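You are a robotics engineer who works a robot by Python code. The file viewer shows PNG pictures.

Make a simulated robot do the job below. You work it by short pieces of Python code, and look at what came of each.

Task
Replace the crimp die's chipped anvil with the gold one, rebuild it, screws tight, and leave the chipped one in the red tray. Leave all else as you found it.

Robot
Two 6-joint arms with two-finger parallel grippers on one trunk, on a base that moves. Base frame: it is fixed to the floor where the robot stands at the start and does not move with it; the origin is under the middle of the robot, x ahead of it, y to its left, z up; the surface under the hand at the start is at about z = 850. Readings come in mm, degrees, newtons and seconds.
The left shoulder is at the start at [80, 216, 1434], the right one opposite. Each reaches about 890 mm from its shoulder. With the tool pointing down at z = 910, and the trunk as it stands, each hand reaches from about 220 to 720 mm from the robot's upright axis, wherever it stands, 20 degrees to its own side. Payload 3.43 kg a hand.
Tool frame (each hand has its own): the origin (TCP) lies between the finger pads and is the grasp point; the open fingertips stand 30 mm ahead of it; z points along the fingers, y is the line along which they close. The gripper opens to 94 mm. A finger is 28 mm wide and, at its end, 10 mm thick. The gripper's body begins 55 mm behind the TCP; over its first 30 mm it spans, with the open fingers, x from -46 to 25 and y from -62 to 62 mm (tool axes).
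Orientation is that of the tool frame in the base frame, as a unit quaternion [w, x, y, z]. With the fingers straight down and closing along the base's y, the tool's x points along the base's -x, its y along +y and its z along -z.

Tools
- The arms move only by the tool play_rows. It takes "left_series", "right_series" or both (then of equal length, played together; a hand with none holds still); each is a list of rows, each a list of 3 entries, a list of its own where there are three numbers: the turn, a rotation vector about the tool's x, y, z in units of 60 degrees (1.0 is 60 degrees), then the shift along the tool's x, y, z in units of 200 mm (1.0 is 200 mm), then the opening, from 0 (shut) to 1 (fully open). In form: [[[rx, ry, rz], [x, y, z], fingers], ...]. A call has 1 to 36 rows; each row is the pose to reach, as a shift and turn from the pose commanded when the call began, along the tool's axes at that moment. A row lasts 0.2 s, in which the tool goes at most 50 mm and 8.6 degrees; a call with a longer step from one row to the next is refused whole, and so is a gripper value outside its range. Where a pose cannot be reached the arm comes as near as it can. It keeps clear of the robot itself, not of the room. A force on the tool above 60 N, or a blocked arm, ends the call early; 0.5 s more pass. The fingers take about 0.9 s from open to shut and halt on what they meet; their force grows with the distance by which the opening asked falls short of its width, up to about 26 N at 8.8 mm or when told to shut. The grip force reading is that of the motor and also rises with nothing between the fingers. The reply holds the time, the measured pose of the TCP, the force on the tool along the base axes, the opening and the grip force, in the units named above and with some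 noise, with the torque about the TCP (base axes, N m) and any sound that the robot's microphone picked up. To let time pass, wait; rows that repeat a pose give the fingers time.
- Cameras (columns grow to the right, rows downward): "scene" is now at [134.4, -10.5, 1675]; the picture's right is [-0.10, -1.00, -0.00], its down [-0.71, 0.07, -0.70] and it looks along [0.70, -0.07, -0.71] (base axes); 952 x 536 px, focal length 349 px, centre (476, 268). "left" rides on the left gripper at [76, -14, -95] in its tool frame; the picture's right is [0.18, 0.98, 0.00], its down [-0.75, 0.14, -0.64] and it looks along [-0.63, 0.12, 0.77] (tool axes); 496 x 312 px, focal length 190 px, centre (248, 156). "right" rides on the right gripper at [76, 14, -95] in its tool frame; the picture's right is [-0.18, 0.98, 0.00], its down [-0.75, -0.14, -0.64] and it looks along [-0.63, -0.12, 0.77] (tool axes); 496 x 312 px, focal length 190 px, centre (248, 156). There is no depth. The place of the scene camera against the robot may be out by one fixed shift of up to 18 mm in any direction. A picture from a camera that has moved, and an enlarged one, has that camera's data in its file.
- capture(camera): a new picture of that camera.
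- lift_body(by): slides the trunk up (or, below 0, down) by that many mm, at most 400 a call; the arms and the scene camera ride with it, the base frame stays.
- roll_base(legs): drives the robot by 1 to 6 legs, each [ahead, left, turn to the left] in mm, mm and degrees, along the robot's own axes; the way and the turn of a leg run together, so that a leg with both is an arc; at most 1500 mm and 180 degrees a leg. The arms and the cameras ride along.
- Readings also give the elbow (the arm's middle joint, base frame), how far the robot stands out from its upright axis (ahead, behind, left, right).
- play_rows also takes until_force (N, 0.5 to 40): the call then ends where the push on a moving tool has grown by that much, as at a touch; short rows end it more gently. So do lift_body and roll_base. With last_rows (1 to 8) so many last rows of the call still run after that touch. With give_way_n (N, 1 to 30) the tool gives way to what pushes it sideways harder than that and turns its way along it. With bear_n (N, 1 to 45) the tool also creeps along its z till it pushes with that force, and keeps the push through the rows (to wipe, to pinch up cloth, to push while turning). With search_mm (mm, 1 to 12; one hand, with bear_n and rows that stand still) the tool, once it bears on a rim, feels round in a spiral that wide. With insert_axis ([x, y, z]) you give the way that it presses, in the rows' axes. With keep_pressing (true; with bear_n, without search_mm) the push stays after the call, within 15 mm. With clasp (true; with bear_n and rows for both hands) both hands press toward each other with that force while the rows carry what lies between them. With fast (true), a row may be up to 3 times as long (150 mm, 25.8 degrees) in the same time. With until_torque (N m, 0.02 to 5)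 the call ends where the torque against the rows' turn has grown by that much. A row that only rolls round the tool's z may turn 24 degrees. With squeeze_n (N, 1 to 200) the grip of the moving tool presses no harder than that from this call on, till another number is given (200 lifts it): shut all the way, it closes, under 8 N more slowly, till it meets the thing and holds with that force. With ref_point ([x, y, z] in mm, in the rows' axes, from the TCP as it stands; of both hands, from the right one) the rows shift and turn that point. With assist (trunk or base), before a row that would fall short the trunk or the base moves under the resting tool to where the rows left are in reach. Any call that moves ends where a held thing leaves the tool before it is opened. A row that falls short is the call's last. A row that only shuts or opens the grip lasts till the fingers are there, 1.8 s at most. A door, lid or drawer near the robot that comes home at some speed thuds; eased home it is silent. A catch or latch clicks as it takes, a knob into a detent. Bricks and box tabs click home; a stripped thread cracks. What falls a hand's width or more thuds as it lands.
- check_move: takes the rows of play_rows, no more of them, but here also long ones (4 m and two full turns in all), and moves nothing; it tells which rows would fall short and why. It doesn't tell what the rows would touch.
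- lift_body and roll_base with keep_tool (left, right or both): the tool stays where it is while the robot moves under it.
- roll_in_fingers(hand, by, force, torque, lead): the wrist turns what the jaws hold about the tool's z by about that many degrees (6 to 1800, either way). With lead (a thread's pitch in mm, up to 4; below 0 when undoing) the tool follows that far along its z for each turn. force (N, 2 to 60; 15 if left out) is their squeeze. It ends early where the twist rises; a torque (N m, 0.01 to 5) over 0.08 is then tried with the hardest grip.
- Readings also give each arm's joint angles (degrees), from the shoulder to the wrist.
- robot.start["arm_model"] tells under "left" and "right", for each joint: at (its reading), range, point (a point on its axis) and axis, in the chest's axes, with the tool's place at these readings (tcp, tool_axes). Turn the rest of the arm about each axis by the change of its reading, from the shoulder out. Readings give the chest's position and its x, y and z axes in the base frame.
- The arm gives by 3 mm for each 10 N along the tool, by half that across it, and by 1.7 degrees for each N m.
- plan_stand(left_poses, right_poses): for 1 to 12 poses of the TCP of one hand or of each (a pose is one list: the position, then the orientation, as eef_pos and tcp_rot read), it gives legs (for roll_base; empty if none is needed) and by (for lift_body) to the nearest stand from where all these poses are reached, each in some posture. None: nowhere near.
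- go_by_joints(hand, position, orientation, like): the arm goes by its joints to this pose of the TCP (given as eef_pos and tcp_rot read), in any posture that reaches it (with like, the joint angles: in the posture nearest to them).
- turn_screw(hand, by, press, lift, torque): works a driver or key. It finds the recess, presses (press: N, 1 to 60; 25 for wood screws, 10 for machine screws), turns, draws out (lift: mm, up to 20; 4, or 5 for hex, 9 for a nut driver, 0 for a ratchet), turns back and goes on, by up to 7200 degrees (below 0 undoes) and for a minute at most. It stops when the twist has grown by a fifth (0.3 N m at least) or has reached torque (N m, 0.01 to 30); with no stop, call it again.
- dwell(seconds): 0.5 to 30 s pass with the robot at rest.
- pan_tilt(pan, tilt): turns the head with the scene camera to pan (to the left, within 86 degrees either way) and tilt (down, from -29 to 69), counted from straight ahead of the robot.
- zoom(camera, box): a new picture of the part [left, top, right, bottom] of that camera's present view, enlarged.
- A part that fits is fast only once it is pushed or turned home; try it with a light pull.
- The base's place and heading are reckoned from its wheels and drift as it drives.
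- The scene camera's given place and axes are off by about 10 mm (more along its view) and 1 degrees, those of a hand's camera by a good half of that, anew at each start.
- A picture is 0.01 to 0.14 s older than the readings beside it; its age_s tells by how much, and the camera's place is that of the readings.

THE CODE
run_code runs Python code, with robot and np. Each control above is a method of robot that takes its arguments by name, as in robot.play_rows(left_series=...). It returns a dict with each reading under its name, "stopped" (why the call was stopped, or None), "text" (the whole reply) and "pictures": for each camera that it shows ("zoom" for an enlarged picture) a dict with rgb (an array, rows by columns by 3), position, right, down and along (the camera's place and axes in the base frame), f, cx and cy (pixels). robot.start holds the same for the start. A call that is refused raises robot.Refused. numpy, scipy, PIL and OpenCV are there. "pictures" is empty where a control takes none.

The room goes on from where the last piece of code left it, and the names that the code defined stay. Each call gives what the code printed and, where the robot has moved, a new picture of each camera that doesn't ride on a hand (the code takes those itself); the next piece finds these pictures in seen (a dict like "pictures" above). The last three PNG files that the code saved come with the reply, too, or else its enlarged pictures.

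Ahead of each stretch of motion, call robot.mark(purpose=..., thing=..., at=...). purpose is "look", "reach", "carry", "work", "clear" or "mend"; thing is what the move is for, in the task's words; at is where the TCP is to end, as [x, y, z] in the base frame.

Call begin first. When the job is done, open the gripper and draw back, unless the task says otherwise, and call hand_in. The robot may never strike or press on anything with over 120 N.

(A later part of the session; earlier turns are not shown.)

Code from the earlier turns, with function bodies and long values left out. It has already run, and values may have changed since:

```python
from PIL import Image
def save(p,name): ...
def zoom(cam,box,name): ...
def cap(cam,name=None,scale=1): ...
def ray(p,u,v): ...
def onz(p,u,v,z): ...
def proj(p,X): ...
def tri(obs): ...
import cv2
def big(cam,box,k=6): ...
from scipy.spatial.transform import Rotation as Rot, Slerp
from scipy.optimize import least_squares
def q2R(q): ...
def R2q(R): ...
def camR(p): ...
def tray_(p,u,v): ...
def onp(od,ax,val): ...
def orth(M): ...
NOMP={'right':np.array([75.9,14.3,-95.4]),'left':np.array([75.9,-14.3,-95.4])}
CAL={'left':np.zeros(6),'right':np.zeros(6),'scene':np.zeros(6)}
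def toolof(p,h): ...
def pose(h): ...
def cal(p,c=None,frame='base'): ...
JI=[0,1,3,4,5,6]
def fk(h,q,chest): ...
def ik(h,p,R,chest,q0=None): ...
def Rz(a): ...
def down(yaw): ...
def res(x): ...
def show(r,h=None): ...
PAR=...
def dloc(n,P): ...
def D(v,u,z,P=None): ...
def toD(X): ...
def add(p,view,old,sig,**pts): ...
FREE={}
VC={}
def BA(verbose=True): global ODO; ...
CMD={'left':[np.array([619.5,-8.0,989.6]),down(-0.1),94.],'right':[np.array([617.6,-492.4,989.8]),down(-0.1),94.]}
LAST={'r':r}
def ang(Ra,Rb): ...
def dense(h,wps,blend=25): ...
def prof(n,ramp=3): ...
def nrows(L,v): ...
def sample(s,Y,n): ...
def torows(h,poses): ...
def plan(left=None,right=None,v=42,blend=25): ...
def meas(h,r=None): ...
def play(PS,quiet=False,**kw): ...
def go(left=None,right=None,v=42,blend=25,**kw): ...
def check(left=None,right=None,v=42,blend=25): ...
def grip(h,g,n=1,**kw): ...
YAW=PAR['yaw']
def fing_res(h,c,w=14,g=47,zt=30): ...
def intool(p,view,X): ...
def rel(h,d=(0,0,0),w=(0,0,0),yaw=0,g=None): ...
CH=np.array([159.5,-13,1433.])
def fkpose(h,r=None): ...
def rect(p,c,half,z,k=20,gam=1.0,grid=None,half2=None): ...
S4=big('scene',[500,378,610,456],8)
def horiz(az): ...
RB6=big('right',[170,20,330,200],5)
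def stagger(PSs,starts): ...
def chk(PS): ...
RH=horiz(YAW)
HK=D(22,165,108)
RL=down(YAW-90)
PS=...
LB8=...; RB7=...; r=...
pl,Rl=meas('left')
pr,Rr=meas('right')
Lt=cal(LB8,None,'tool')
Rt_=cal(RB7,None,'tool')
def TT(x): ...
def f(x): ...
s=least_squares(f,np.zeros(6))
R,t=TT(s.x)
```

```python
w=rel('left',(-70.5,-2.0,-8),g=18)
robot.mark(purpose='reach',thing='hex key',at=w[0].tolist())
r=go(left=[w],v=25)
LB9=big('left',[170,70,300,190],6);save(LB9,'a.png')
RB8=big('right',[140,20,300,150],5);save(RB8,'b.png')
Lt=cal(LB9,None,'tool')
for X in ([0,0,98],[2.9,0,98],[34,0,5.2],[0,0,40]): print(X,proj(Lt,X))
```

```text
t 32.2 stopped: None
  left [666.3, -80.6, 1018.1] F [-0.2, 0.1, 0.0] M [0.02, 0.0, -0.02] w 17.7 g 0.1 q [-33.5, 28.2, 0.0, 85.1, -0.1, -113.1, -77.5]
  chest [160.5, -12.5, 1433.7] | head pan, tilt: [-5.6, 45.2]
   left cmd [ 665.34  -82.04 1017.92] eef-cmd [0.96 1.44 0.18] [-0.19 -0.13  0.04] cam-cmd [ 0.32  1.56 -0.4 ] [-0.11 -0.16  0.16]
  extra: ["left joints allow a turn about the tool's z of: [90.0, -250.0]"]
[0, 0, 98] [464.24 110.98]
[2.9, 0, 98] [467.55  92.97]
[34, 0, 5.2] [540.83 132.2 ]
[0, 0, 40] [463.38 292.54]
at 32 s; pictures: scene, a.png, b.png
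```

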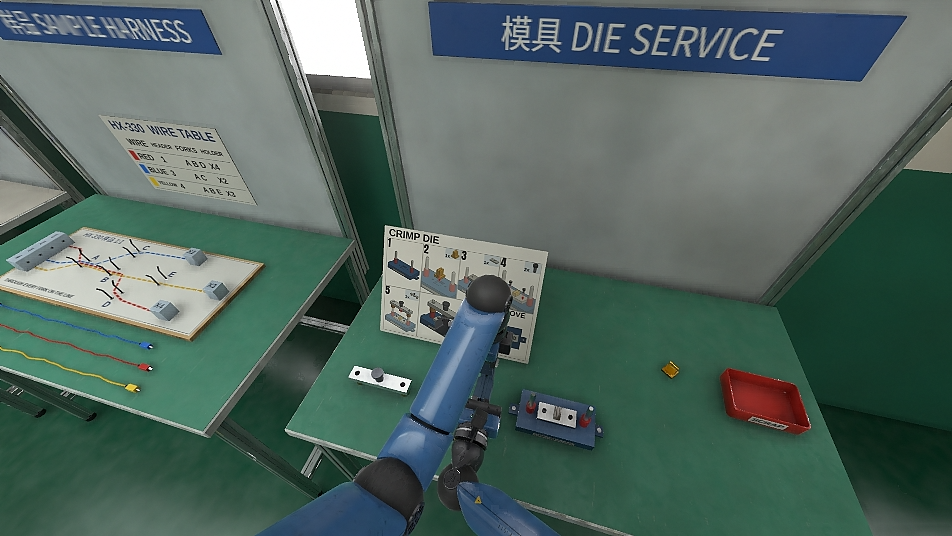

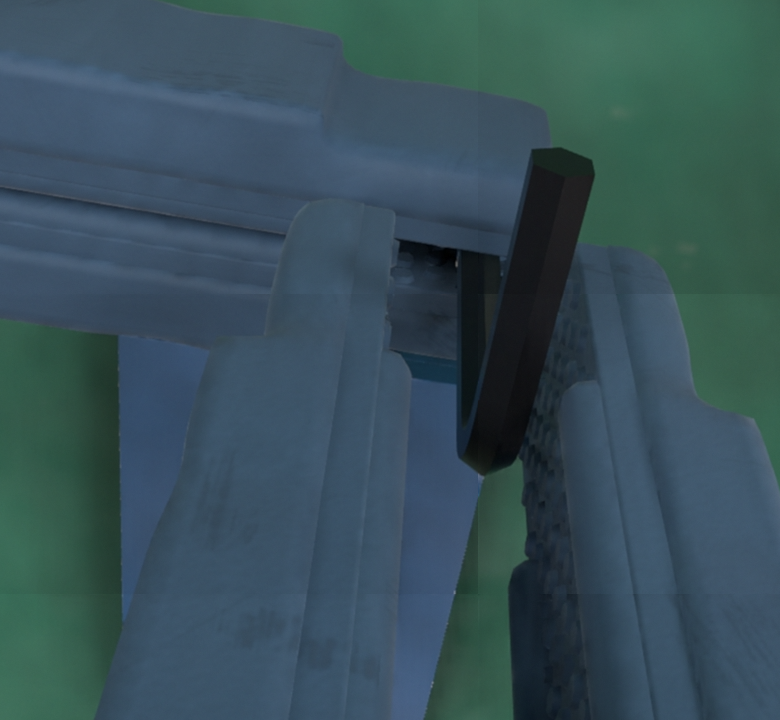

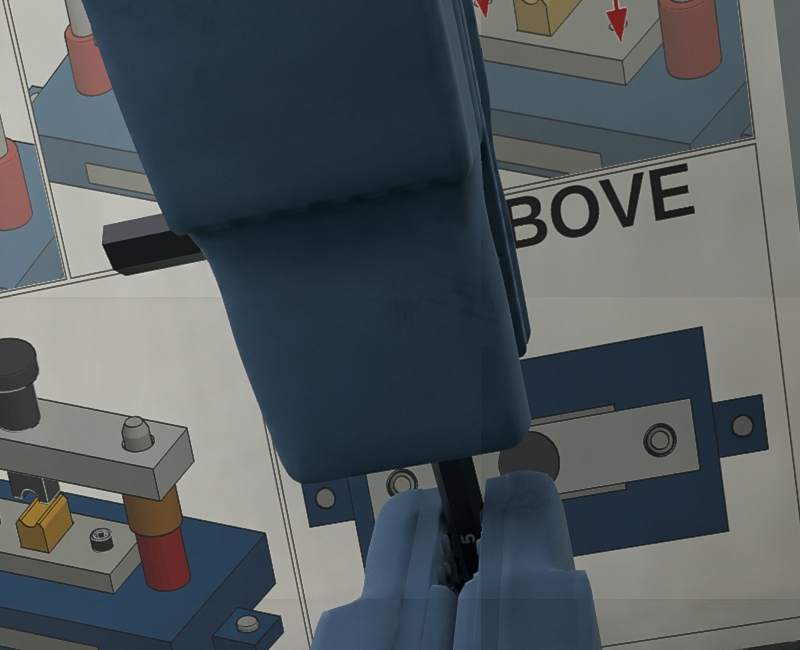

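```python
print(onp(ray(Lt,562,162),2,5.2),onp(ray(Lt,562,162),2,3.5),onp(ray(Lt,479.5,265),0,0))
Rt_=cal(RB8,None,'tool')
for uv,z in (((215,272),4),((275,452),4),((485,230),4),((527,410),4),((400,470),9),((527,335),32),((500,210),32)): print(uv,onp(ray(Rt_,*uv),2,z))
```

```text
[31.96  2.18  5.2 ] [32.65  1.9   3.5 ] [ 0.    2.03 47.6 ]
(215, 272) [ 54.82 -15.21   4.  ]
(275, 452) [ 34.69 -16.28   4.  ]
(485, 230) [53.65 12.92  4.  ]
(527, 410) [34.29 13.45  4.  ]
(400, 470) [27.43 -3.88  9.  ]
(527, 335) [32.91 13.07 32.  ]
(500, 210) [48.96 12.72 32.  ]
at 32 s; pictures: none, as the robot has not moved
```

```python
w=rel('left',(-1.5,2.0,-1.5))
r=play({'left':[w,(w[0],w[1],0)]})
HO={h:[CMD[h][0].copy(),CMD[h][1].copy()] for h in CMD}; HOq={h:r[h+'_joint angles'] for h in CMD}
LB10=big('left',[170,70,300,190],6);RB9=big('right',[140,20,300,150],5)
print(r['right_contact_force'])
if not r['stopped'] and 3<r['left_grip_width']<6:
    r=grip('right',24)
LB11=big('left',[170,70,300,190],6);save(LB11,'a.png')
RB10=big('right',[140,20,300,190],5);save(RB10,'b.png')
```

```text
t 33.1 stopped: None
  left [666.5, -82.9, 1019.1] F [0.7, -1.2, 1.0] M [0.02, 0.03, 0.0] w 4.6 g 25.9 q [-33.7, 28.7, 0.0, 84.6, 0.0, -113.1, -77.2]
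  chest [160.4, -12.4, 1433.7] | head pan, tilt: [-5.6, 45.2]
   left cmd [ 666.67  -84.16 1019.42] eef-cmd [-0.17  1.26 -0.32] [-0.19 -0.13  0.04] cam-cmd [1.23 0.36 0.29] [-0.18 -0.15  0.2 ]
  extra: ["left joints allow a turn about the tool's z of: [90.0, -250.0]"]
[-0.5, 0.7, -0.4]
t 33.9 stopped: None
  right [647.4, -73.6, 958.5] F [0.4, -0.3, -0.6] M [0.02, -0.01, -0.02] w 24.0 g 0.1 q [-46.7, -3.4, 0.0, 79.5, -95.8, -68.5, -75.2]
  chest [160.4, -12.5, 1433.7] | head pan, tilt: [-5.6, 45.2]
   right cmd [645.94 -74.   957.92] eef-cmd [1.46 0.4  0.58] [-0.27 -0.11 -0.14] cam-cmd [0.07 0.07 0.48] [-0.15 -0.08 -0.11]
  extra: ["right joints allow a turn about the tool's z of: [240.0, -90.0]"]
at 34 s; pictures: scene, a.png, b.png
```

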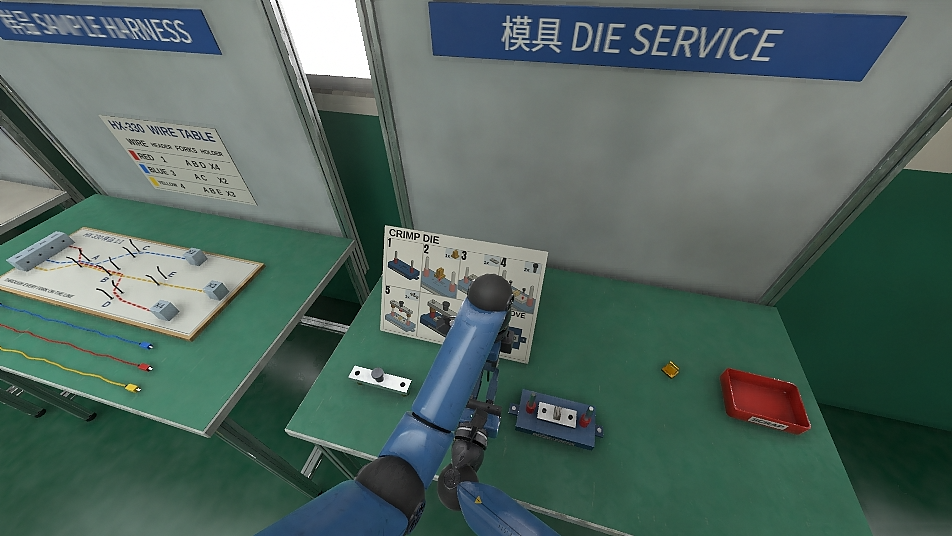

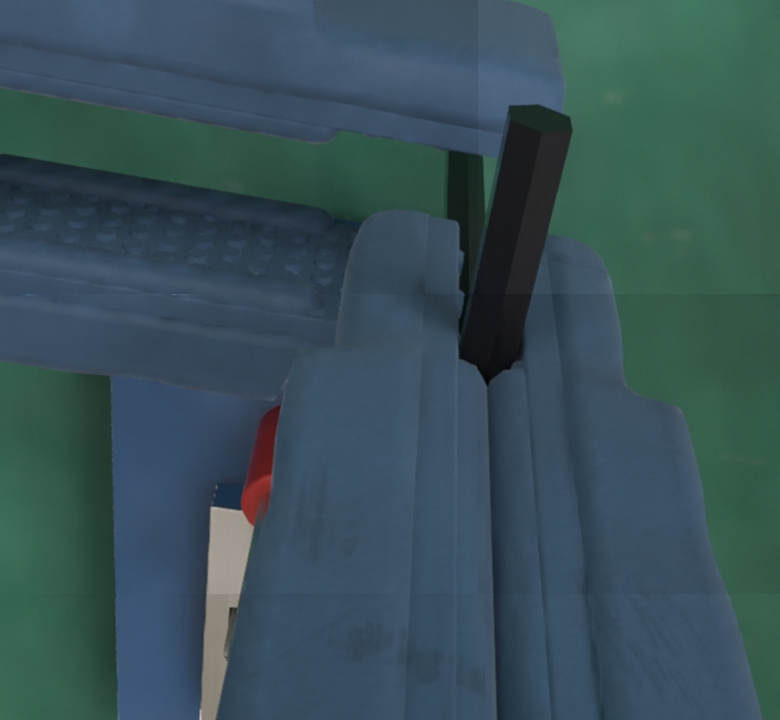

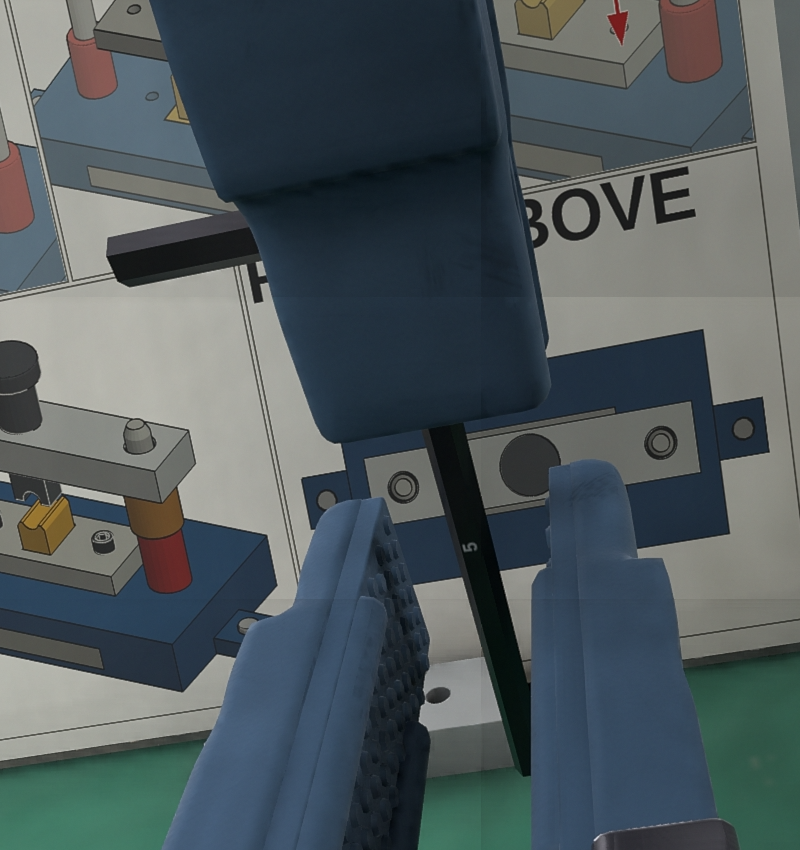

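```python
def slerp(Ra,Rb,t): return Ra@Rot.from_rotvec(Rot.from_matrix(Ra.T@Rb).as_rotvec()*t).as_matrix()
RWAIT=(D(-15,-235,110),down(0),24)
qa=np.array(r['right_joint angles'])[JI]; qb,_=ik('right',RWAIT[0],RWAIT[1],CH); print(qa,qb)
Rj=lambda t: fk('right',qa+(qb-qa)*t,CH)[1]
wr=[(D(-35,165,108),),(D(-62,100,110),orth(Rj(0.33))),(D(-62,-60,110),orth(Rj(0.7))),RWAIT]
wl=[(D(26,50,160),down(-90)),(D(0,29,145),down(-83))]
PS=stagger({'right':plan(right=wr,v=46,blend=60)['right'],'left':plan(left=wl,v=30)['left']},{'right':0,'left':17})
q=qa
for (p,R,g),(p2,_,_) in list(zip(PS['right'],PS['left']))[::2]:
    q,e=ik('right',p,R,CH,q); print(q.round(),e,'tip',toD(p+R[:,2]*30).round(),'cam',toD(p+R@NOMP['right']).round(),'L',toD(p2).round())
chk(PS)
```

```text
[-46.7  -3.4  79.5 -95.8 -68.5 -75.2] [  40.56   -2.19  116.16    0.   -113.99  -40.56]
[-49.  -4.  81. -95. -70. -75.] 0.0 tip [ 18. 165. 108.] cam [-108.  151.  184.] L [ 22. 163. 169.]
[-54.  -4.  81. -91. -79. -74.] 0.0 tip [ -8. 156. 107.] cam [-132.  148.  185.] L [ 22. 163. 169.]
[-54.  -1.  82. -83. -91. -69.] 0.0 tip [-16. 134. 105.] cam [-136.  139.  190.] L [ 22. 163. 169.]
[ -53.    1.   83.  -76. -100.  -63.] 0.0 tip [-25. 113. 102.] cam [-138.  128.  196.] L [ 22. 163. 169.]
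[ -51.    3.   86.  -68. -108.  -57.] 0.0 tip [-36.  92.  99.] cam [-138.  116.  202.] L [ 22. 163. 169.]
[ -46.    2.   92.  -60. -114.  -50.] 0.0 tip [-44.  64.  95.] cam [-137.   91.  207.] L [ 22. 163. 169.]
[ -39.   -1.  100.  -52. -115.  -43.] 10.1 tip [-49.  24.  92.] cam [-134.   50.  209.] L [ 22. 163. 169.]
[ -30.   -5.  107.  -44. -115.  -37.] 16.1 tip [-54. -15.  88.] cam [-131.    8.  212.] L [ 22. 163. 169.]
[ -19.   -8.  114.  -35. -115.  -33.] 16.1 tip [-58. -52.  85.] cam [-128.  -35.  213.] L [ 22. 163. 169.]
[  -4.  -10.  120.  -25. -115.  -32.] 5.7 tip [-53. -99.  83.] cam [-121.  -91.  213.] L [ 23. 144. 168.]
[  17.   -9.  122.  -15. -113.  -37.] 0.0 tip [ -37. -159.   81.] cam [-107. -162.  210.] L [ 24. 100. 164.]
[  34.   -5.  119.   -4. -113.  -40.] 0.0 tip [ -22. -212.   80.] cam [ -96. -223.  207.] L [ 23.  52. 159.]
[  41.   -2.  116.    0. -114.  -41.] 0.0 tip [ -15. -235.   80.] cam [ -91. -249.  205.] L [  4.  33. 148.]
26 rows: left hand would fall short: row 24, 25 (row 24: the arm would meet the other arm; short by 13.0 mm and 3.0 degrees; another posture of the arm reaches the last pose; with assist the robot looks for a place from which the rows are in reach)
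right hand would fall short: row 11, 12, 13, 14, 15, 16, 17, 18, 19, 20, 21, 22, 23, 24, 25 (row 11: the arm would meet the other arm; short by 4.0 mm and 2.0 degrees; another posture of the arm reaches the last pose; with assist the robot looks for a place from which the rows are in reach)
at 34 s; pictures: scene
```

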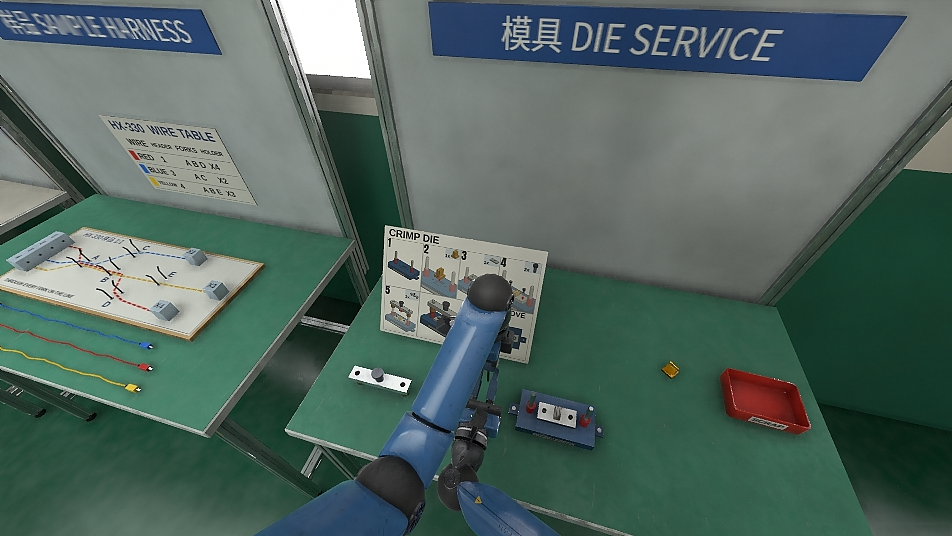

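```python
Rm=slerp(RH,RWAIT[1],0.0)
for t2,t3 in ((0.08,0.45),):
    wr=[(D(-35,165,108),),(D(-60,60,104),orth(Rz(8)@Rj(t2))),(D(-60,-70,98),orth(Rz(10)@Rj(t3))),(D(-15,-235,105),down(0),24)]
    PS=stagger({'right':plan(right=wr,v=46,blend=60)['right'],'left':plan(left=wl,v=30)['left']},{'right':0,'left':19})
    q=qa
    for (p,R,g),(p2,_,_) in list(zip(PS['right'],PS['left']))[::2]:
        q,e=ik('right',p,R,CH,q); print(q.round(),e,'tip',toD(p+R[:,2]*30).round(),'wrist',(p-205*R[:,2]).round(),'L',toD(p2).round())
    ok=chk(PS)
```

```text
[-49.  -4.  81. -95. -70. -75.] 0.0 tip [ 18. 165. 108.] wrist [444.   4. 958.] L [ 22. 163. 169.]
[-53. -10.  87. -92. -75. -74.] 0.0 tip [-13. 130. 106.] wrist [405. -12. 962.] L [ 22. 163. 169.]
[-52. -20.  97. -86. -79. -69.] 0.0 tip [-29.  53. 101.] wrist [373. -59. 975.] L [ 22. 163. 169.]
[-50. -20. 101. -78. -86. -64.] 0.0 tip [-32.  14.  96.] wrist [382. -61. 995.] L [ 22. 163. 169.]
[-45. -20. 105. -70. -92. -60.] 0.0 tip [-35. -21.  91.] wrist [ 401.  -68. 1018.] L [ 22. 163. 169.]
[-38. -19. 110. -62. -96. -57.] 0.0 tip [-39. -54.  86.] wrist [ 423.  -87. 1045.] L [ 22. 163. 169.]
[-28. -19. 114. -54. -98. -55.] 0.0 tip [-42. -86.  81.] wrist [ 447. -118. 1071.] L [ 22. 163. 169.]
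[-17. -19. 118. -46. -99. -53.] 0.0 tip [ -40. -115.   78.] wrist [ 468. -160. 1094.] L [ 22. 163. 169.]
[  -4.  -17.  121.  -37. -100.  -51.] 0.0 tip [ -36. -142.   76.] wrist [ 485. -210. 1116.] L [ 22. 163. 169.]
[   9.  -14.  122.  -27. -102.  -50.] 0.0 tip [ -32. -168.   75.] wrist [ 497. -268. 1134.] L [ 22. 163. 169.]
[  21.  -11.  121.  -17. -106.  -48.] 0.0 tip [ -26. -193.   74.] wrist [ 500. -330. 1149.] L [ 23. 144. 168.]
[  33.   -6.  119.   -7. -110.  -45.] 0.0 tip [ -20. -217.   74.] wrist [ 497. -394. 1157.] L [ 24. 100. 164.]
[  39.   -3.  116.   -1. -113.  -41.] 0.0 tip [ -16. -232.   75.] wrist [ 490. -434. 1160.] L [ 23.  52. 159.]
[  41.   -2.  115.    0. -113.  -41.] 0.0 tip [ -15. -235.   75.] wrist [ 489. -442. 1160.] L [  4.  33. 148.]
28 rows: every row is in reach
at 34 s; pictures: scene
```

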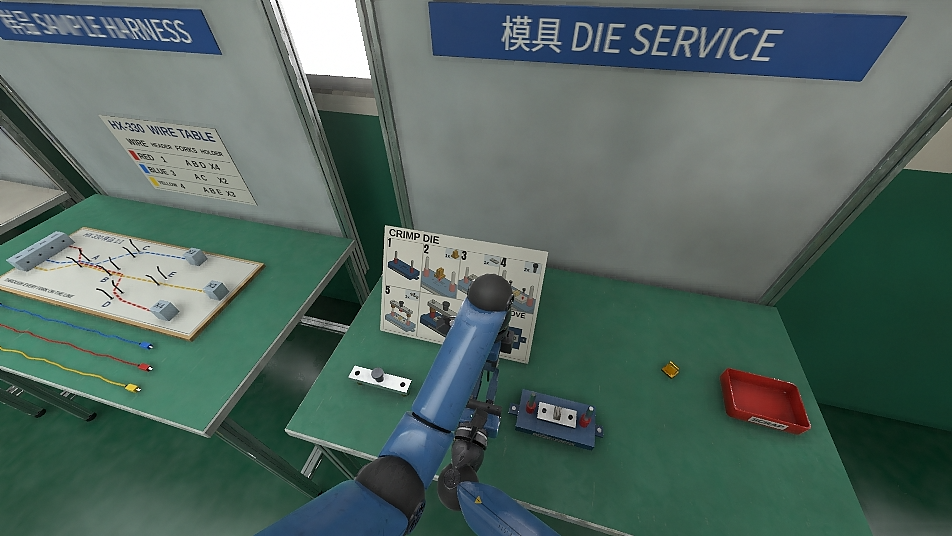

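```python
def handpts(h,g):
    pts=[]
    for s in (1,-1):
        for x in np.linspace(-14,14,5):
            for z in np.linspace(-55,30,12):
                for y in (0,10 if z>3 else (15 if z>-38 else 22)): pts.append([x,s*(g/2+y),z])
    for x in np.linspace(-46,25,6):
        for y in np.linspace(-55,55,9):
            for z in (-55,-85): pts.append([x,y,z])
    return np.array(pts)
def postclear(h,ps,extra=None,g=None):
    m=1e9
    for a,b in zip([tuple(CMD[h])]+ps[:-1],ps):
        for t in (0.25,0.5,0.75,1):
            p=a[0]+(b[0]-a[0])*t;R=slerp(a[1],b[1],t);X=handpts(h,g if g is not None else max(b[2],5))
            if extra is not None: X=np.vstack([X,extra])
            X=(X@R.T+p-D(0,0,0))@Rz(PAR['yaw'])
            for u in (60,-60):
                d=np.hypot(np.maximum(np.hypot(X[:,0],X[:,1]-u)-np.where(X[:,2]<53,10,6),0),np.maximum(X[:,2]-102,0)); m=min(m,d.min())
    return round(float(m),1)
KEYPTS=np.array([[0,0,z] for z in np.linspace(30,98,15)])
wr=[(D(-38,165,108),),(D(-68,60,105),orth(Rz(8)@Rj(t2))),(D(-68,-70,100),orth(Rz(10)@Rj(t3))),(D(-15,-235,105),down(0),24)]
WR_FROM_HO=list(wr)
PS=stagger({'right':plan(right=wr,v=46,blend=60)['right'],'left':plan(left=wl,v=30)['left']},{'right':0,'left':19})
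print(postclear('right',PS['right']),postclear('left',PS['left'],KEYPTS))
if chk(PS):
    robot.mark(purpose='reach',thing='left screw',at=D(0,29,135).tolist())
    r=play(PS)
    LB12=big('left',[190,20,310,170],6);save(LB12,'a.png')
    RB11=big('right',[380,80,496,230],6);save(RB11,'b.png')
```

```text
25.1 15.0
28 rows: every row is in reach
t 40.0 stopped: None
  left [598.6, -199.1, 995.6] F [0.1, -0.9, -0.1] M [0.01, -0.01, 0.0] w 4.5 g 26.3 q [-48.2, 32.0, 0.0, 74.7, 0.0, -106.5, -34.6]
  right [491.5, -440.9, 955.8] F [-0.1, -0.2, -1.3] M [0.0, 0.0, 0.01] w 24.0 g 0.0 q [40.0, -2.1, 0.0, 115.4, -0.2, -113.4, -40.3]
  chest [160.4, -12.7, 1433.7] | head pan, tilt: [-5.6, 45.2]
   right cmd [ 488.68 -442.06  954.92] eef-cmd [2.82 1.16 0.88] [-0.11  0.23  0.  ] cam-cmd [0.8  0.89 1.12] [-0.13  0.07  0.03]
   left cmd [ 597.84 -201.22  994.92] eef-cmd [0.76 2.12 0.68] [-0.15 -0.17 -0.03] cam-cmd [0.59 0.76 2.04] [-0.3  -0.19  0.06]
  extra: ["left joints allow a turn about the tool's z of: [130.0, -200.0]", "right joints allow a turn about the tool's z of: [210.0, -130.0]"]
at 40 s; pictures: scene, a.png, b.png
```

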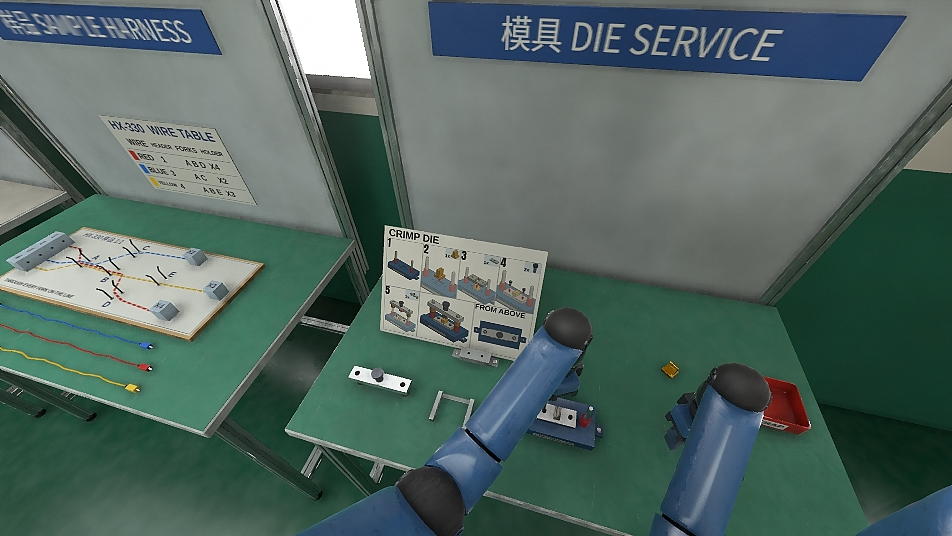

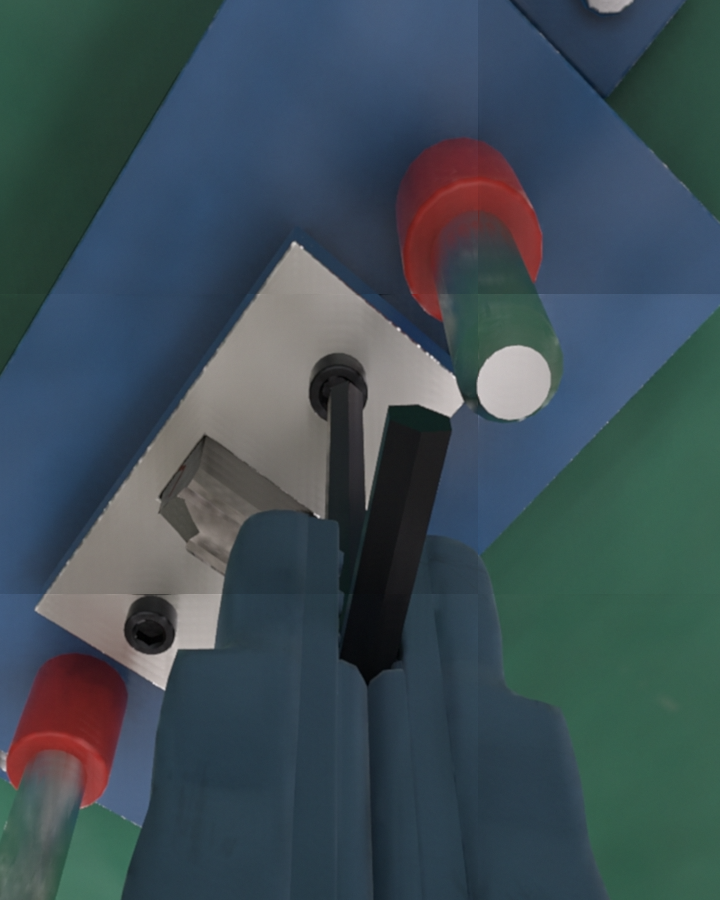

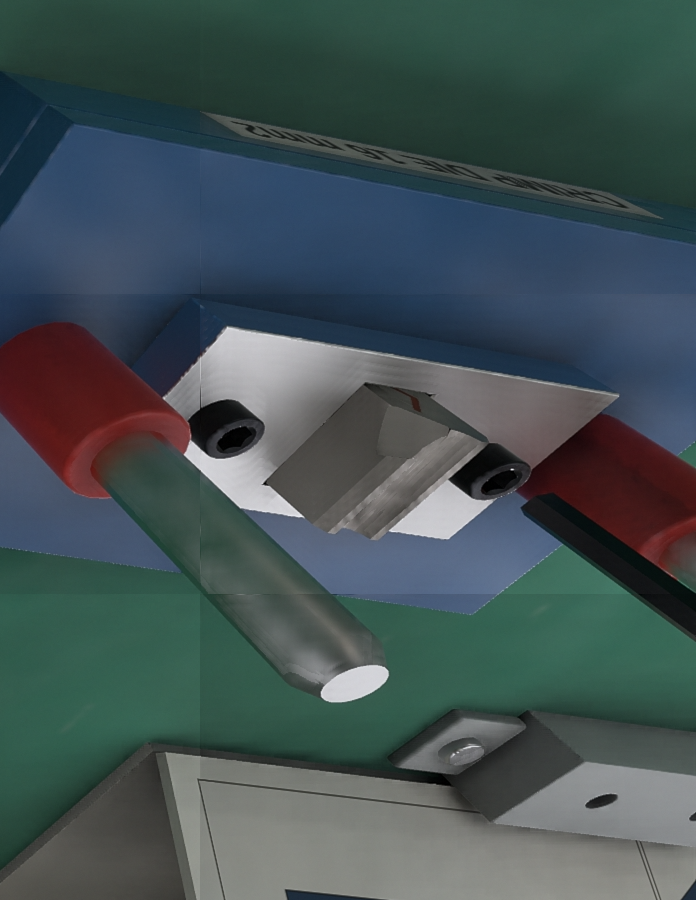

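```python
add(LB12,'L3',0,1.2,post_L=(514,383),cl_flt=(296,243),cl_frt=(35,609),scr_R=(149,631),scr_L=(338,391))
add(RB11,'R3',0,1.5,post_R=(355,683),cl_frt=(227,327),cl_flt=(619,395),cl_blt=(446,539),base_frt=(74,124),base_blt=(473,614),scr_R=(237,438),scr_L=(502,480),stR=(601,801),stbR=(464,753))
add(S4,'S4',0,1.2,post_L=(269,131),post_R=(731,245),cl_flt=(300,318),cl_frt=(606,397),cl_blt=(317,191),cl_brt=(615,265),scr_L=(356,257),scr_R=(566,310),base_blt=(183,88),base_brt=(766,231))
add(LB8,'L4',0,1.2,stL=(845,27),stR=(787,163),stbR=(733,250))
BA()
def vc(p,v): return cal(p,CAL[p['cam']]+VC[v])
def pnp(p,pts,sp=1.5,sr=0.2,verbose=True):
    X=np.array([(FREE[n] if n in FREE else D(*dloc(n,PAR))) if isinstance(n,str) else D(*n) for n in pts]);U=np.array(list(pts.values()))
    s=least_squares(lambda x:np.r_[(proj(cal(p,CAL[p['cam']]+x),X)-U).ravel(),x[:3]/sp,x[3:]/sr],np.zeros(6))
    if verbose: print('pnp',s.x,'maxres',np.abs(s.fun[:-6]).max().round(1))
    return cal(p,CAL[p['cam']]+s.x)
def toolfrom(pc):
    b=cal(pc,None,'tool'); R=camR(pc)@camR(b).T; return pc['position']-R@b['position'],R
def overlay(pc,polys,centre,half=70,k=6,gam=0.55):
    c=np.round(proj(pc,centre)).astype(int); l,t=c-half
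    M=np.array([[k,0,(-l+0.5)*k-0.5],[0,k,(-t+0.5)*k-0.5]],float)
    im=cv2.warpAffine(pc['rgb'],M,(2*half*k,2*half*k),flags=cv2.INTER_CUBIC); im=(255*(im/255.)**gam).astype(np.uint8)
    for i,P in enumerate(polys):
        uv=((proj(pc,P)-[l,t])*k-0.5); cv2.polylines(im,[np.round(uv*16).astype(np.int32)],True,[(255,255,0),(0,255,255),(255,0,255),(255,128,0)][i%4],1,cv2.LINE_AA,4)
    return im
def circ(c,rad,n=36,R=np.eye(3)): a=np.arange(n)*2*np.pi/n; return np.array(c)+(np.c_[np.cos(a),np.sin(a),0*a]*rad)@R.T
Lc=vc(LB12,'L3');Rc=vc(RB11,'R3'); tl,Rl=toolfrom(Lc); print('tool',toD(tl))
nose=onp(ray(cal(LB12,None,'tool'),346,377),2,98);print('near corner',nose)
TIP=nose-[2.89,0,0]; tip=tl+Rl@TIP; print('tip',toD(tip))
pol=[circ(tip,2.89,6,Rl),circ(D(0,29,PAR['SH']),5),circ(tip-30*Rl[:,2],2.89,6,Rl)]
Image.fromarray(np.hstack([overlay(p,pol,tip,55,5) for p in (Lc,Rc)])).save('a.png')
```

```text
big S1 top_flb [-3.02 -1.04]
  big L2 base_flt [-4.28  0.77]
  big L3 scr_L [0.37 3.19]
{'left': array([-9.07,  2.41, 13.89, -0.12, -0.42,  0.07]), 'right': array([ 1.75,  8.03, -2.94, -0.51,  0.46,  0.05]), 'scene': array([ 0.96,  4.15, -3.78, -0.02, -0.34,  0.76])} [13.73 47.78] [-0.62 -1.15  0.  ]
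{'cx': 587.37, 'cy': -228.26, 'yaw': -21.22, 'z0': 850.15, 'BL': 84.89, 'BW': 44.76, 'BH': 24.07, 'CL': 41.74, 'CW': 18.68, 'CH': 34.01, 'TL': 76.04, 'TW': 15.96, 'T0': 76.24, 'T1': 92.22, 'PU': 60.08, 'PH': 102.06, 'SU': 28.95, 'SH': 39.8, 'KH': 121.0, 'bU': 97.18, 'bH': 9.92}
L0 [ 0.08 -0.08 -0.42  0.09 -0.03  0.  ]
L1 [ 0.16 -0.07  0.15 -0.07 -0.04  0.01]
L2 [ 0.22  0.25  0.2  -0.05  0.09  0.09]
L3 [ 0.36 -0.21  0.36 -0.03  0.04 -0.03]
L4 [ 0.15 -0.26  0.2   0.06  0.04  0.01]
R0 [-0.18  0.14 -0.46 -0.02 -0.07  0.07]
R1 [ 0.36  0.09  0.26  0.03  0.05 -0.04]
R2 [-0.15 -0.78 -0.27  0.01 -0.03  0.01]
R3 [-0.61 -0.46 -0.08 -0.02 -0.03  0.1 ]
S0 [ 0.04  0.05 -0.05  0.    0.01 -0.01]
S1 [-0.09 -0.06 -0.07 -0.    0.    0.01]
S2 [-0.01  0.01  0.06 -0.    0.    0.02]
S4 [ 0.06  0.    0.06  0.01 -0.01 -0.  ]
tool [ -0.06  30.22 146.41]
near corner [ 5.31 -0.69 98.  ]
tip [-1.32 31.75 48.4 ]
at 40 s; pictures: a.png
```

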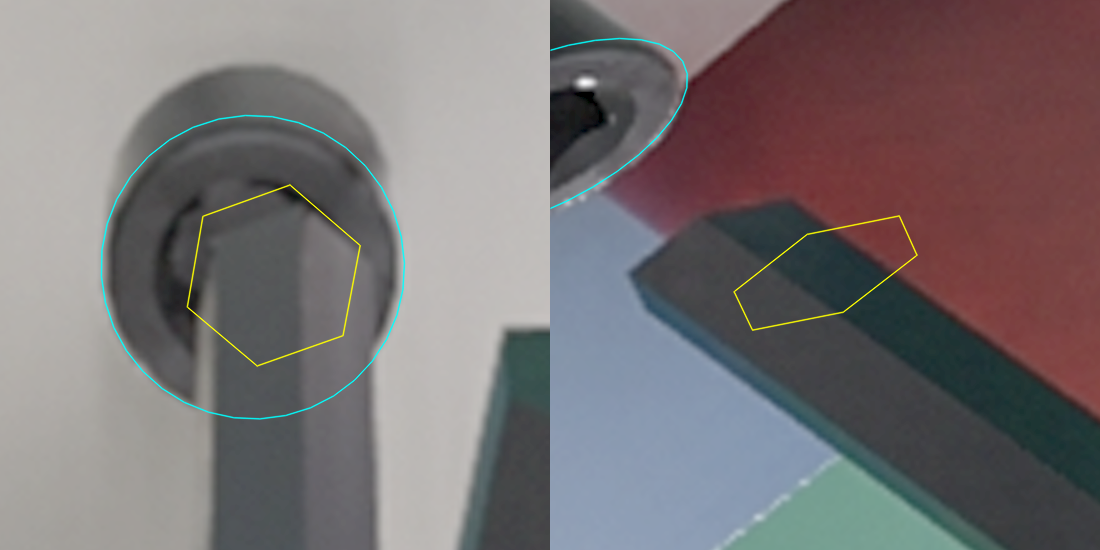

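```python
tip,e=tri([(Lc,*(proj(Lc,tip)+np.array([12,20])/5)),(Rc,*(proj(Rc,tip)+np.array([-107,-17])/5))])
TIP=Rl.T@(tip-tl); print(toD(tip),e,'in tool',TIP)
pol=[circ(tip,2.89,6,Rl),circ(D(0,29,PAR['SH']),5),circ(tl+Rl@(TIP*0.9),2.89,6,Rl)]
Image.fromarray(np.hstack([overlay(p,pol,tip,55,5) for p in (Lc,Rc)])).save('a.png')
Lt=cal(LB12,None,'tool');print('short end',onp(ray(Lt,420,418),0,33.7))
print('tilt',Rl[:,2],pose('left')[1][:,2]*57.3,CMD['left'][1][:,2]*57.3)
```

```text
[-0.06 30.83 46.18] [0.05, 0.05] in tool [  1.03  -0.02 100.22]
short end [33.7   0.19  8.96]
tilt [ 0. -0. -1.] [  0.19  -0.3  -57.3 ] [  0.    0.  -57.3]
at 40 s; pictures: a.png
```

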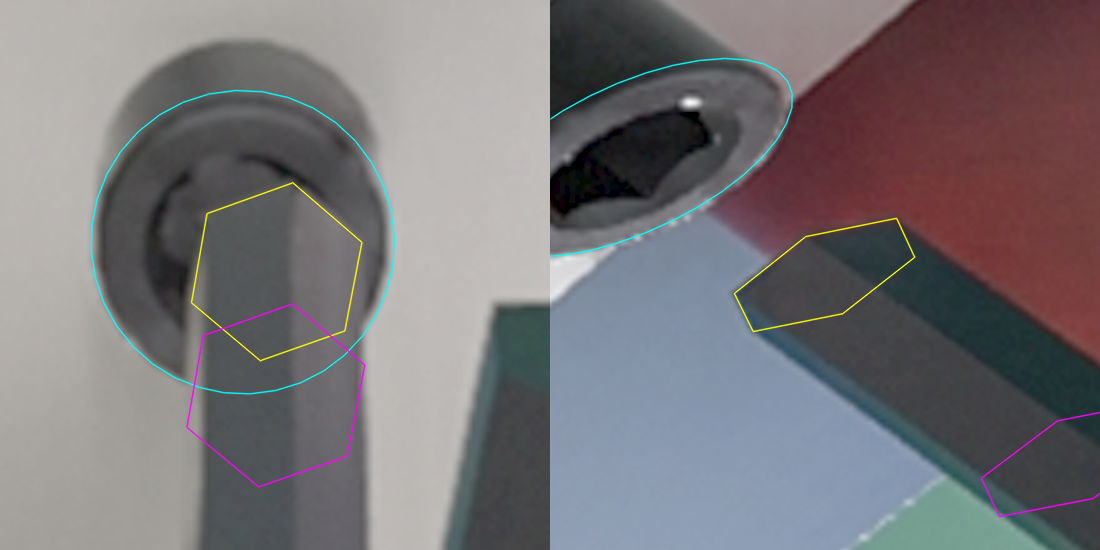

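```python
import re
def play(PS,quiet=False,**kw):
    n=len(next(iter(PS.values())))
    for i in range(0,n,36):
        r=robot.play_rows(**{h+'_series':torows(h,ps[i:i+36]) for h,ps in PS.items()},**kw); LAST['r']=r
        for h,ps in PS.items():
            seg=[tuple(CMD[h])]+ps[i:i+36]; e=seg[-1]
            if r['stopped']:
                m=re.search(r'row (\d+)',r['stopped']); k=int(m.group(1)) if m else len(seg)-1; pm,Rm=meas(h,r); pm=pm-BIAS[h]
                best=None
                for j in range(max(1,k-3),min(k,len(seg)-1)+1):
                    for t in np.linspace(0,1,41):
                        p=seg[j-1][0]+(seg[j][0]-seg[j-1][0])*t;R=slerp(seg[j-1][1],seg[j][1],t);c=np.linalg.norm(p-pm)**2+(3*ang(R,Rm))**2
                        if best is None or c<best[0]: best=(c,(p,R,seg[j][2]))
                e=best[1]
            CMD[h]=[np.array(e[0]),e[1],e[2]]
        if r['stopped']: break
    if not quiet or r['stopped']: rep(r,list(PS))
    return r
BIAS={'left':np.array([0.7,1.3,0.9]),'right':np.array([1.3,0.6,0.5])}
def yawof(R): return np.degrees(np.arctan2(-R[1,0],-R[0,0]))
def rep(r,hs):
    print('t',r['time_s'],'| stop:',(r['stopped'] or '')[:140])
    for h in hs:
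        p,R=meas(h,r); Rd=Rz(PAR['yaw']).T
        print(' ',h,'cmd',toD(CMD[h][0]),'meas',toD(p),'yaw %.1f/%.1f'%(yawof(CMD[h][1]),yawof(R)),'tilt',(Rd@R[:,2])[:2]*57.3,'F',Rd@r[h+'_contact_force'],'M',Rd@r[h+'_moment'],'w',r[h+'_grip_width'],'g',r[h+'_gripper_force'],'j7',r[h+'_joint angles'][6])
    ex=[l for l in r['text'].split('\n') if not l.startswith(('time_s','left_','right_','trunk','robot x','stands','chest','head','left joints','right joints','stopped'))]
    ex+=[l for l in r['text'].split('\n') if 'mean' in l and l not in ex]
    if ex: print('  extra:',ex)
def dW(v,u,z): return Rz(PAR['yaw'])@np.array([v,u,z],float)
r=go(left=[rel('left',w=dW(0.06,-1.83,-4))],v=4)
r=go(left=[rel('left',w=dW(0,0,-9))],v=1.5,until_force=5)
def shots():
    global LB,RB
    LB=big('left',[190,20,310,170],6);RB=big('right',[380,80,496,230],6)
    Image.fromarray(np.hstack([LB['rgb'][200:750],RB['rgb'][200:750]])).save('a.png')
shots()
```

```text
t 40.7 | stop: 
  left cmd [  0.04  27.17 140.77] meas [  0.32  28.02 141.53] yaw -83.0/-82.9 tilt [ 0.23 -0.11] F [ 0.04 -0.09 -0.2 ] M [ 0.03 -0.01  0.01] w 4.5 g 26.0 j7 -34.4
t 42.5 | stop: stopped in row 6 (left hand): the force on the tool changed by as much as was asked; the commanded pose now lies on the row's line, as far a
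  left cmd [  0.04  27.17 135.56] meas [  1.55  27.63 136.44] yaw -83.0/-83.0 tilt [ 0.08 -0.17] F [-0.78 -0.2   1.5 ] M [-0.02  0.07  0.  ] w 4.5 g 25.8 j7 -34.5
at 43 s; pictures: scene, a.png
```

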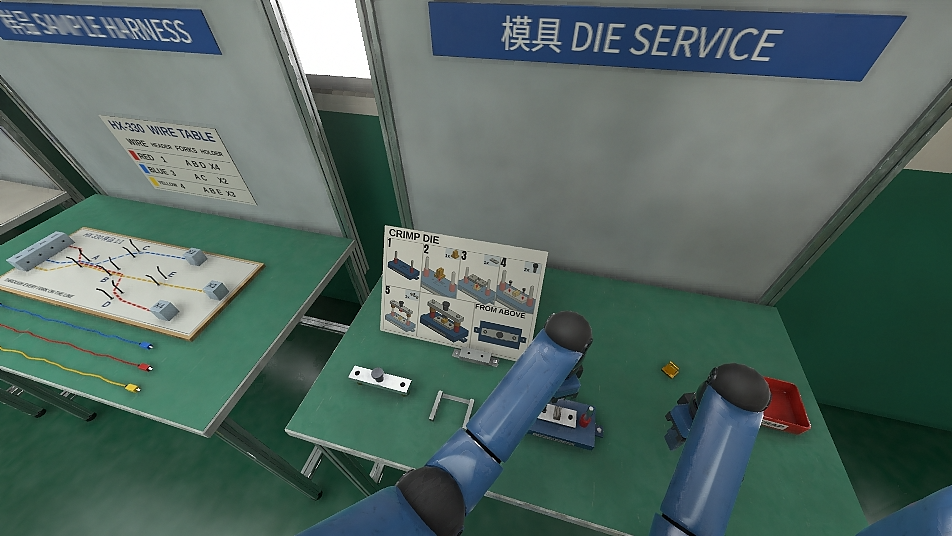

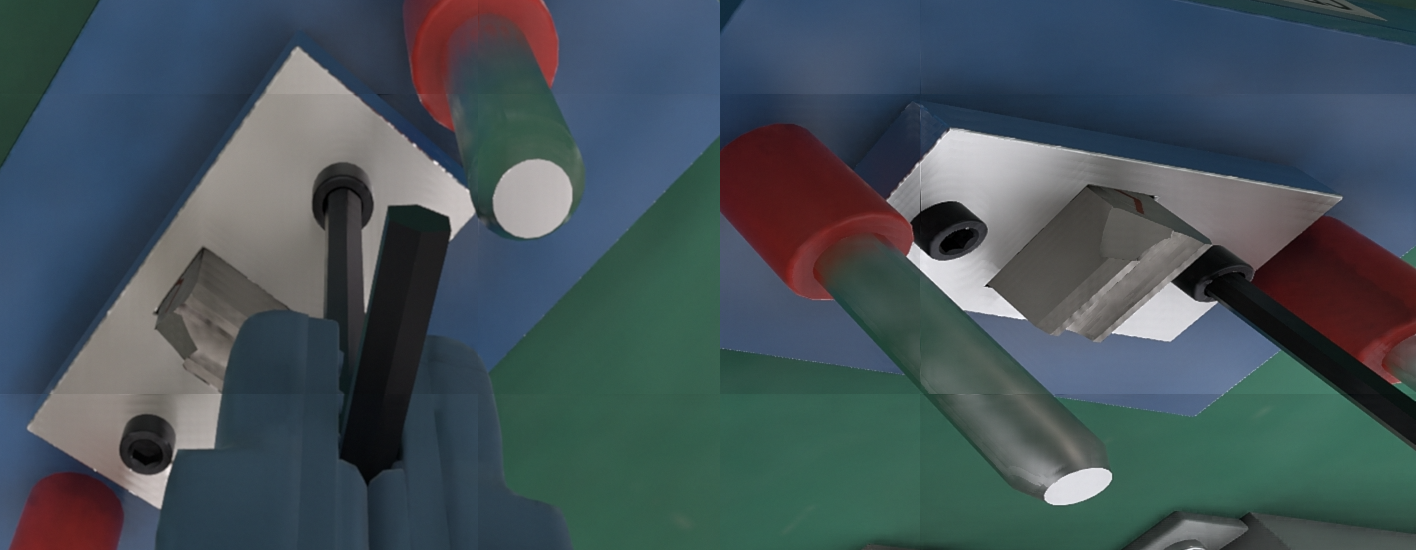

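```python
def turnposes(h,angs,dzs,tip,start=None):
    p,R,g=start or CMD[h]; c=p+R@tip; out=[]
    for a,dz in zip(angs,dzs):
        R2=R@Rz(-a); out.append((c-R2@tip+[0,0,dz],R2,g))
    return out
SEAT_L=[CMD['left'][0].copy(),CMD['left'][1].copy()]
robot.mark(purpose='work',thing='left screw',at=CMD['left'][0].tolist())
A=np.arange(1,16)*2.0
r=play({'left':turnposes('left',A,[-0.8]*15,TIP)},until_torque=0.5)
shots()
```

```text
t 45.8 | stop: 
  left cmd [  0.42  27.54 134.76] meas [  2.21  28.6  136.58] yaw -53.0/-52.9 tilt [0.13 0.02] F [-1.35  0.44  3.9 ] M [-0.01  0.05 -0.02] w 4.5 g 25.8 j7 -4.5
at 46 s; pictures: scene, a.png
```

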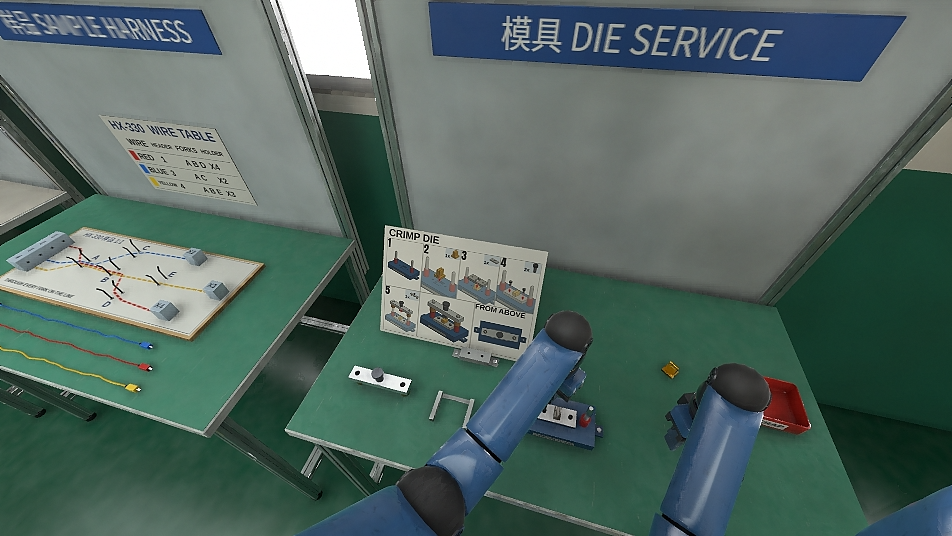

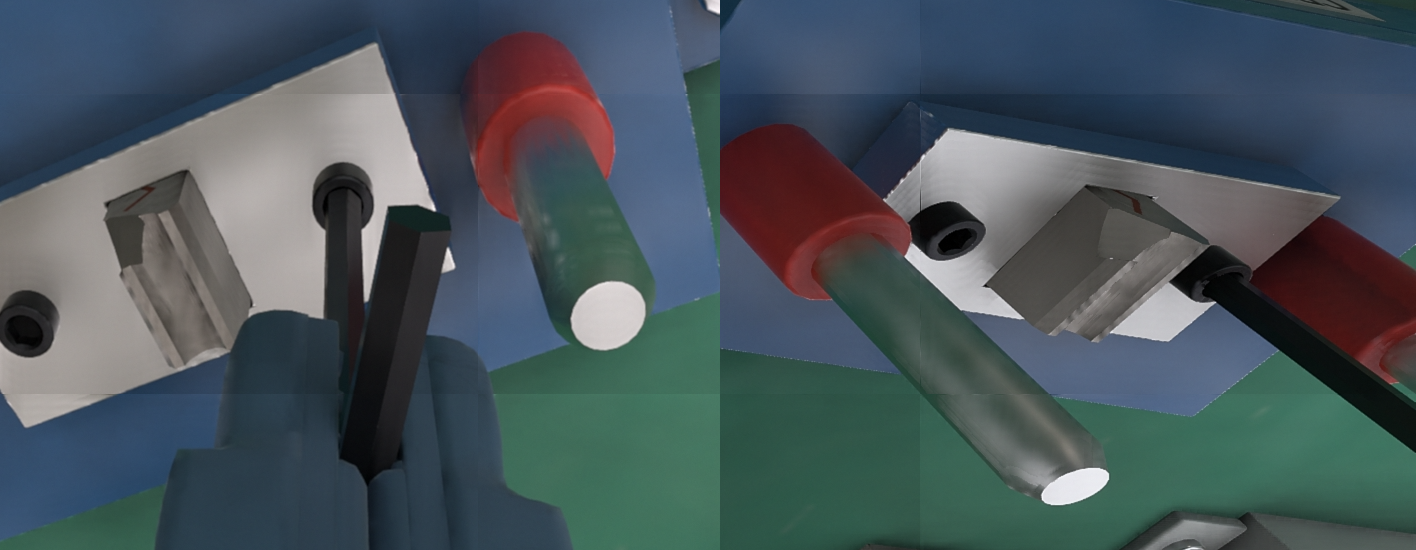

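```python
def rampA(total,step=23):
    n=1
    while prof(n,1)[1]*abs(total)>step:n+=1
    return prof(n,1)[0]*total
def stroke(total,dz,back=None,lift=6.0,play_=2.5,**kw):
    """turn by total, following the thread by dz; then draw out, wind back and seat again"""
    A=list(rampA(total));Z=[a/total*dz for a in A]
    if back:
        s=np.sign(total);a0=total-s*play_
        A+=[a0,a0];Z+=[dz+lift*0.6,dz+lift]
        B=rampA(-s*back);A+=list(a0+B);Z+=[dz+lift]*len(B)
        A+=[A[-1]]*3;Z+=[dz+lift*0.8,dz+lift*0.35,dz]
    return play({'left':turnposes('left',A,Z,TIP,start=(CMD['left'][0]+SHIFT[0],CMD['left'][1],0))},**kw)
SHIFT=[dW(-0.25,0,0)]
try:
    r=stroke(160,0.44,300)
except robot.Refused as e: print(e)
SHIFT[0]=np.zeros(3)
shots()
```

```text
t 51.8 | stop: 
  left cmd [ -1.74  27.94 135.2 ] meas [ -1.3   29.33 137.18] yaw 164.5/164.7 tilt [ 0.04 -0.1 ] F [-1.11  0.64  0.5 ] M [ 0.02  0.09 -0.02] w 4.5 g 25.9 j7 -146.8
at 52 s; pictures: scene, a.png
```

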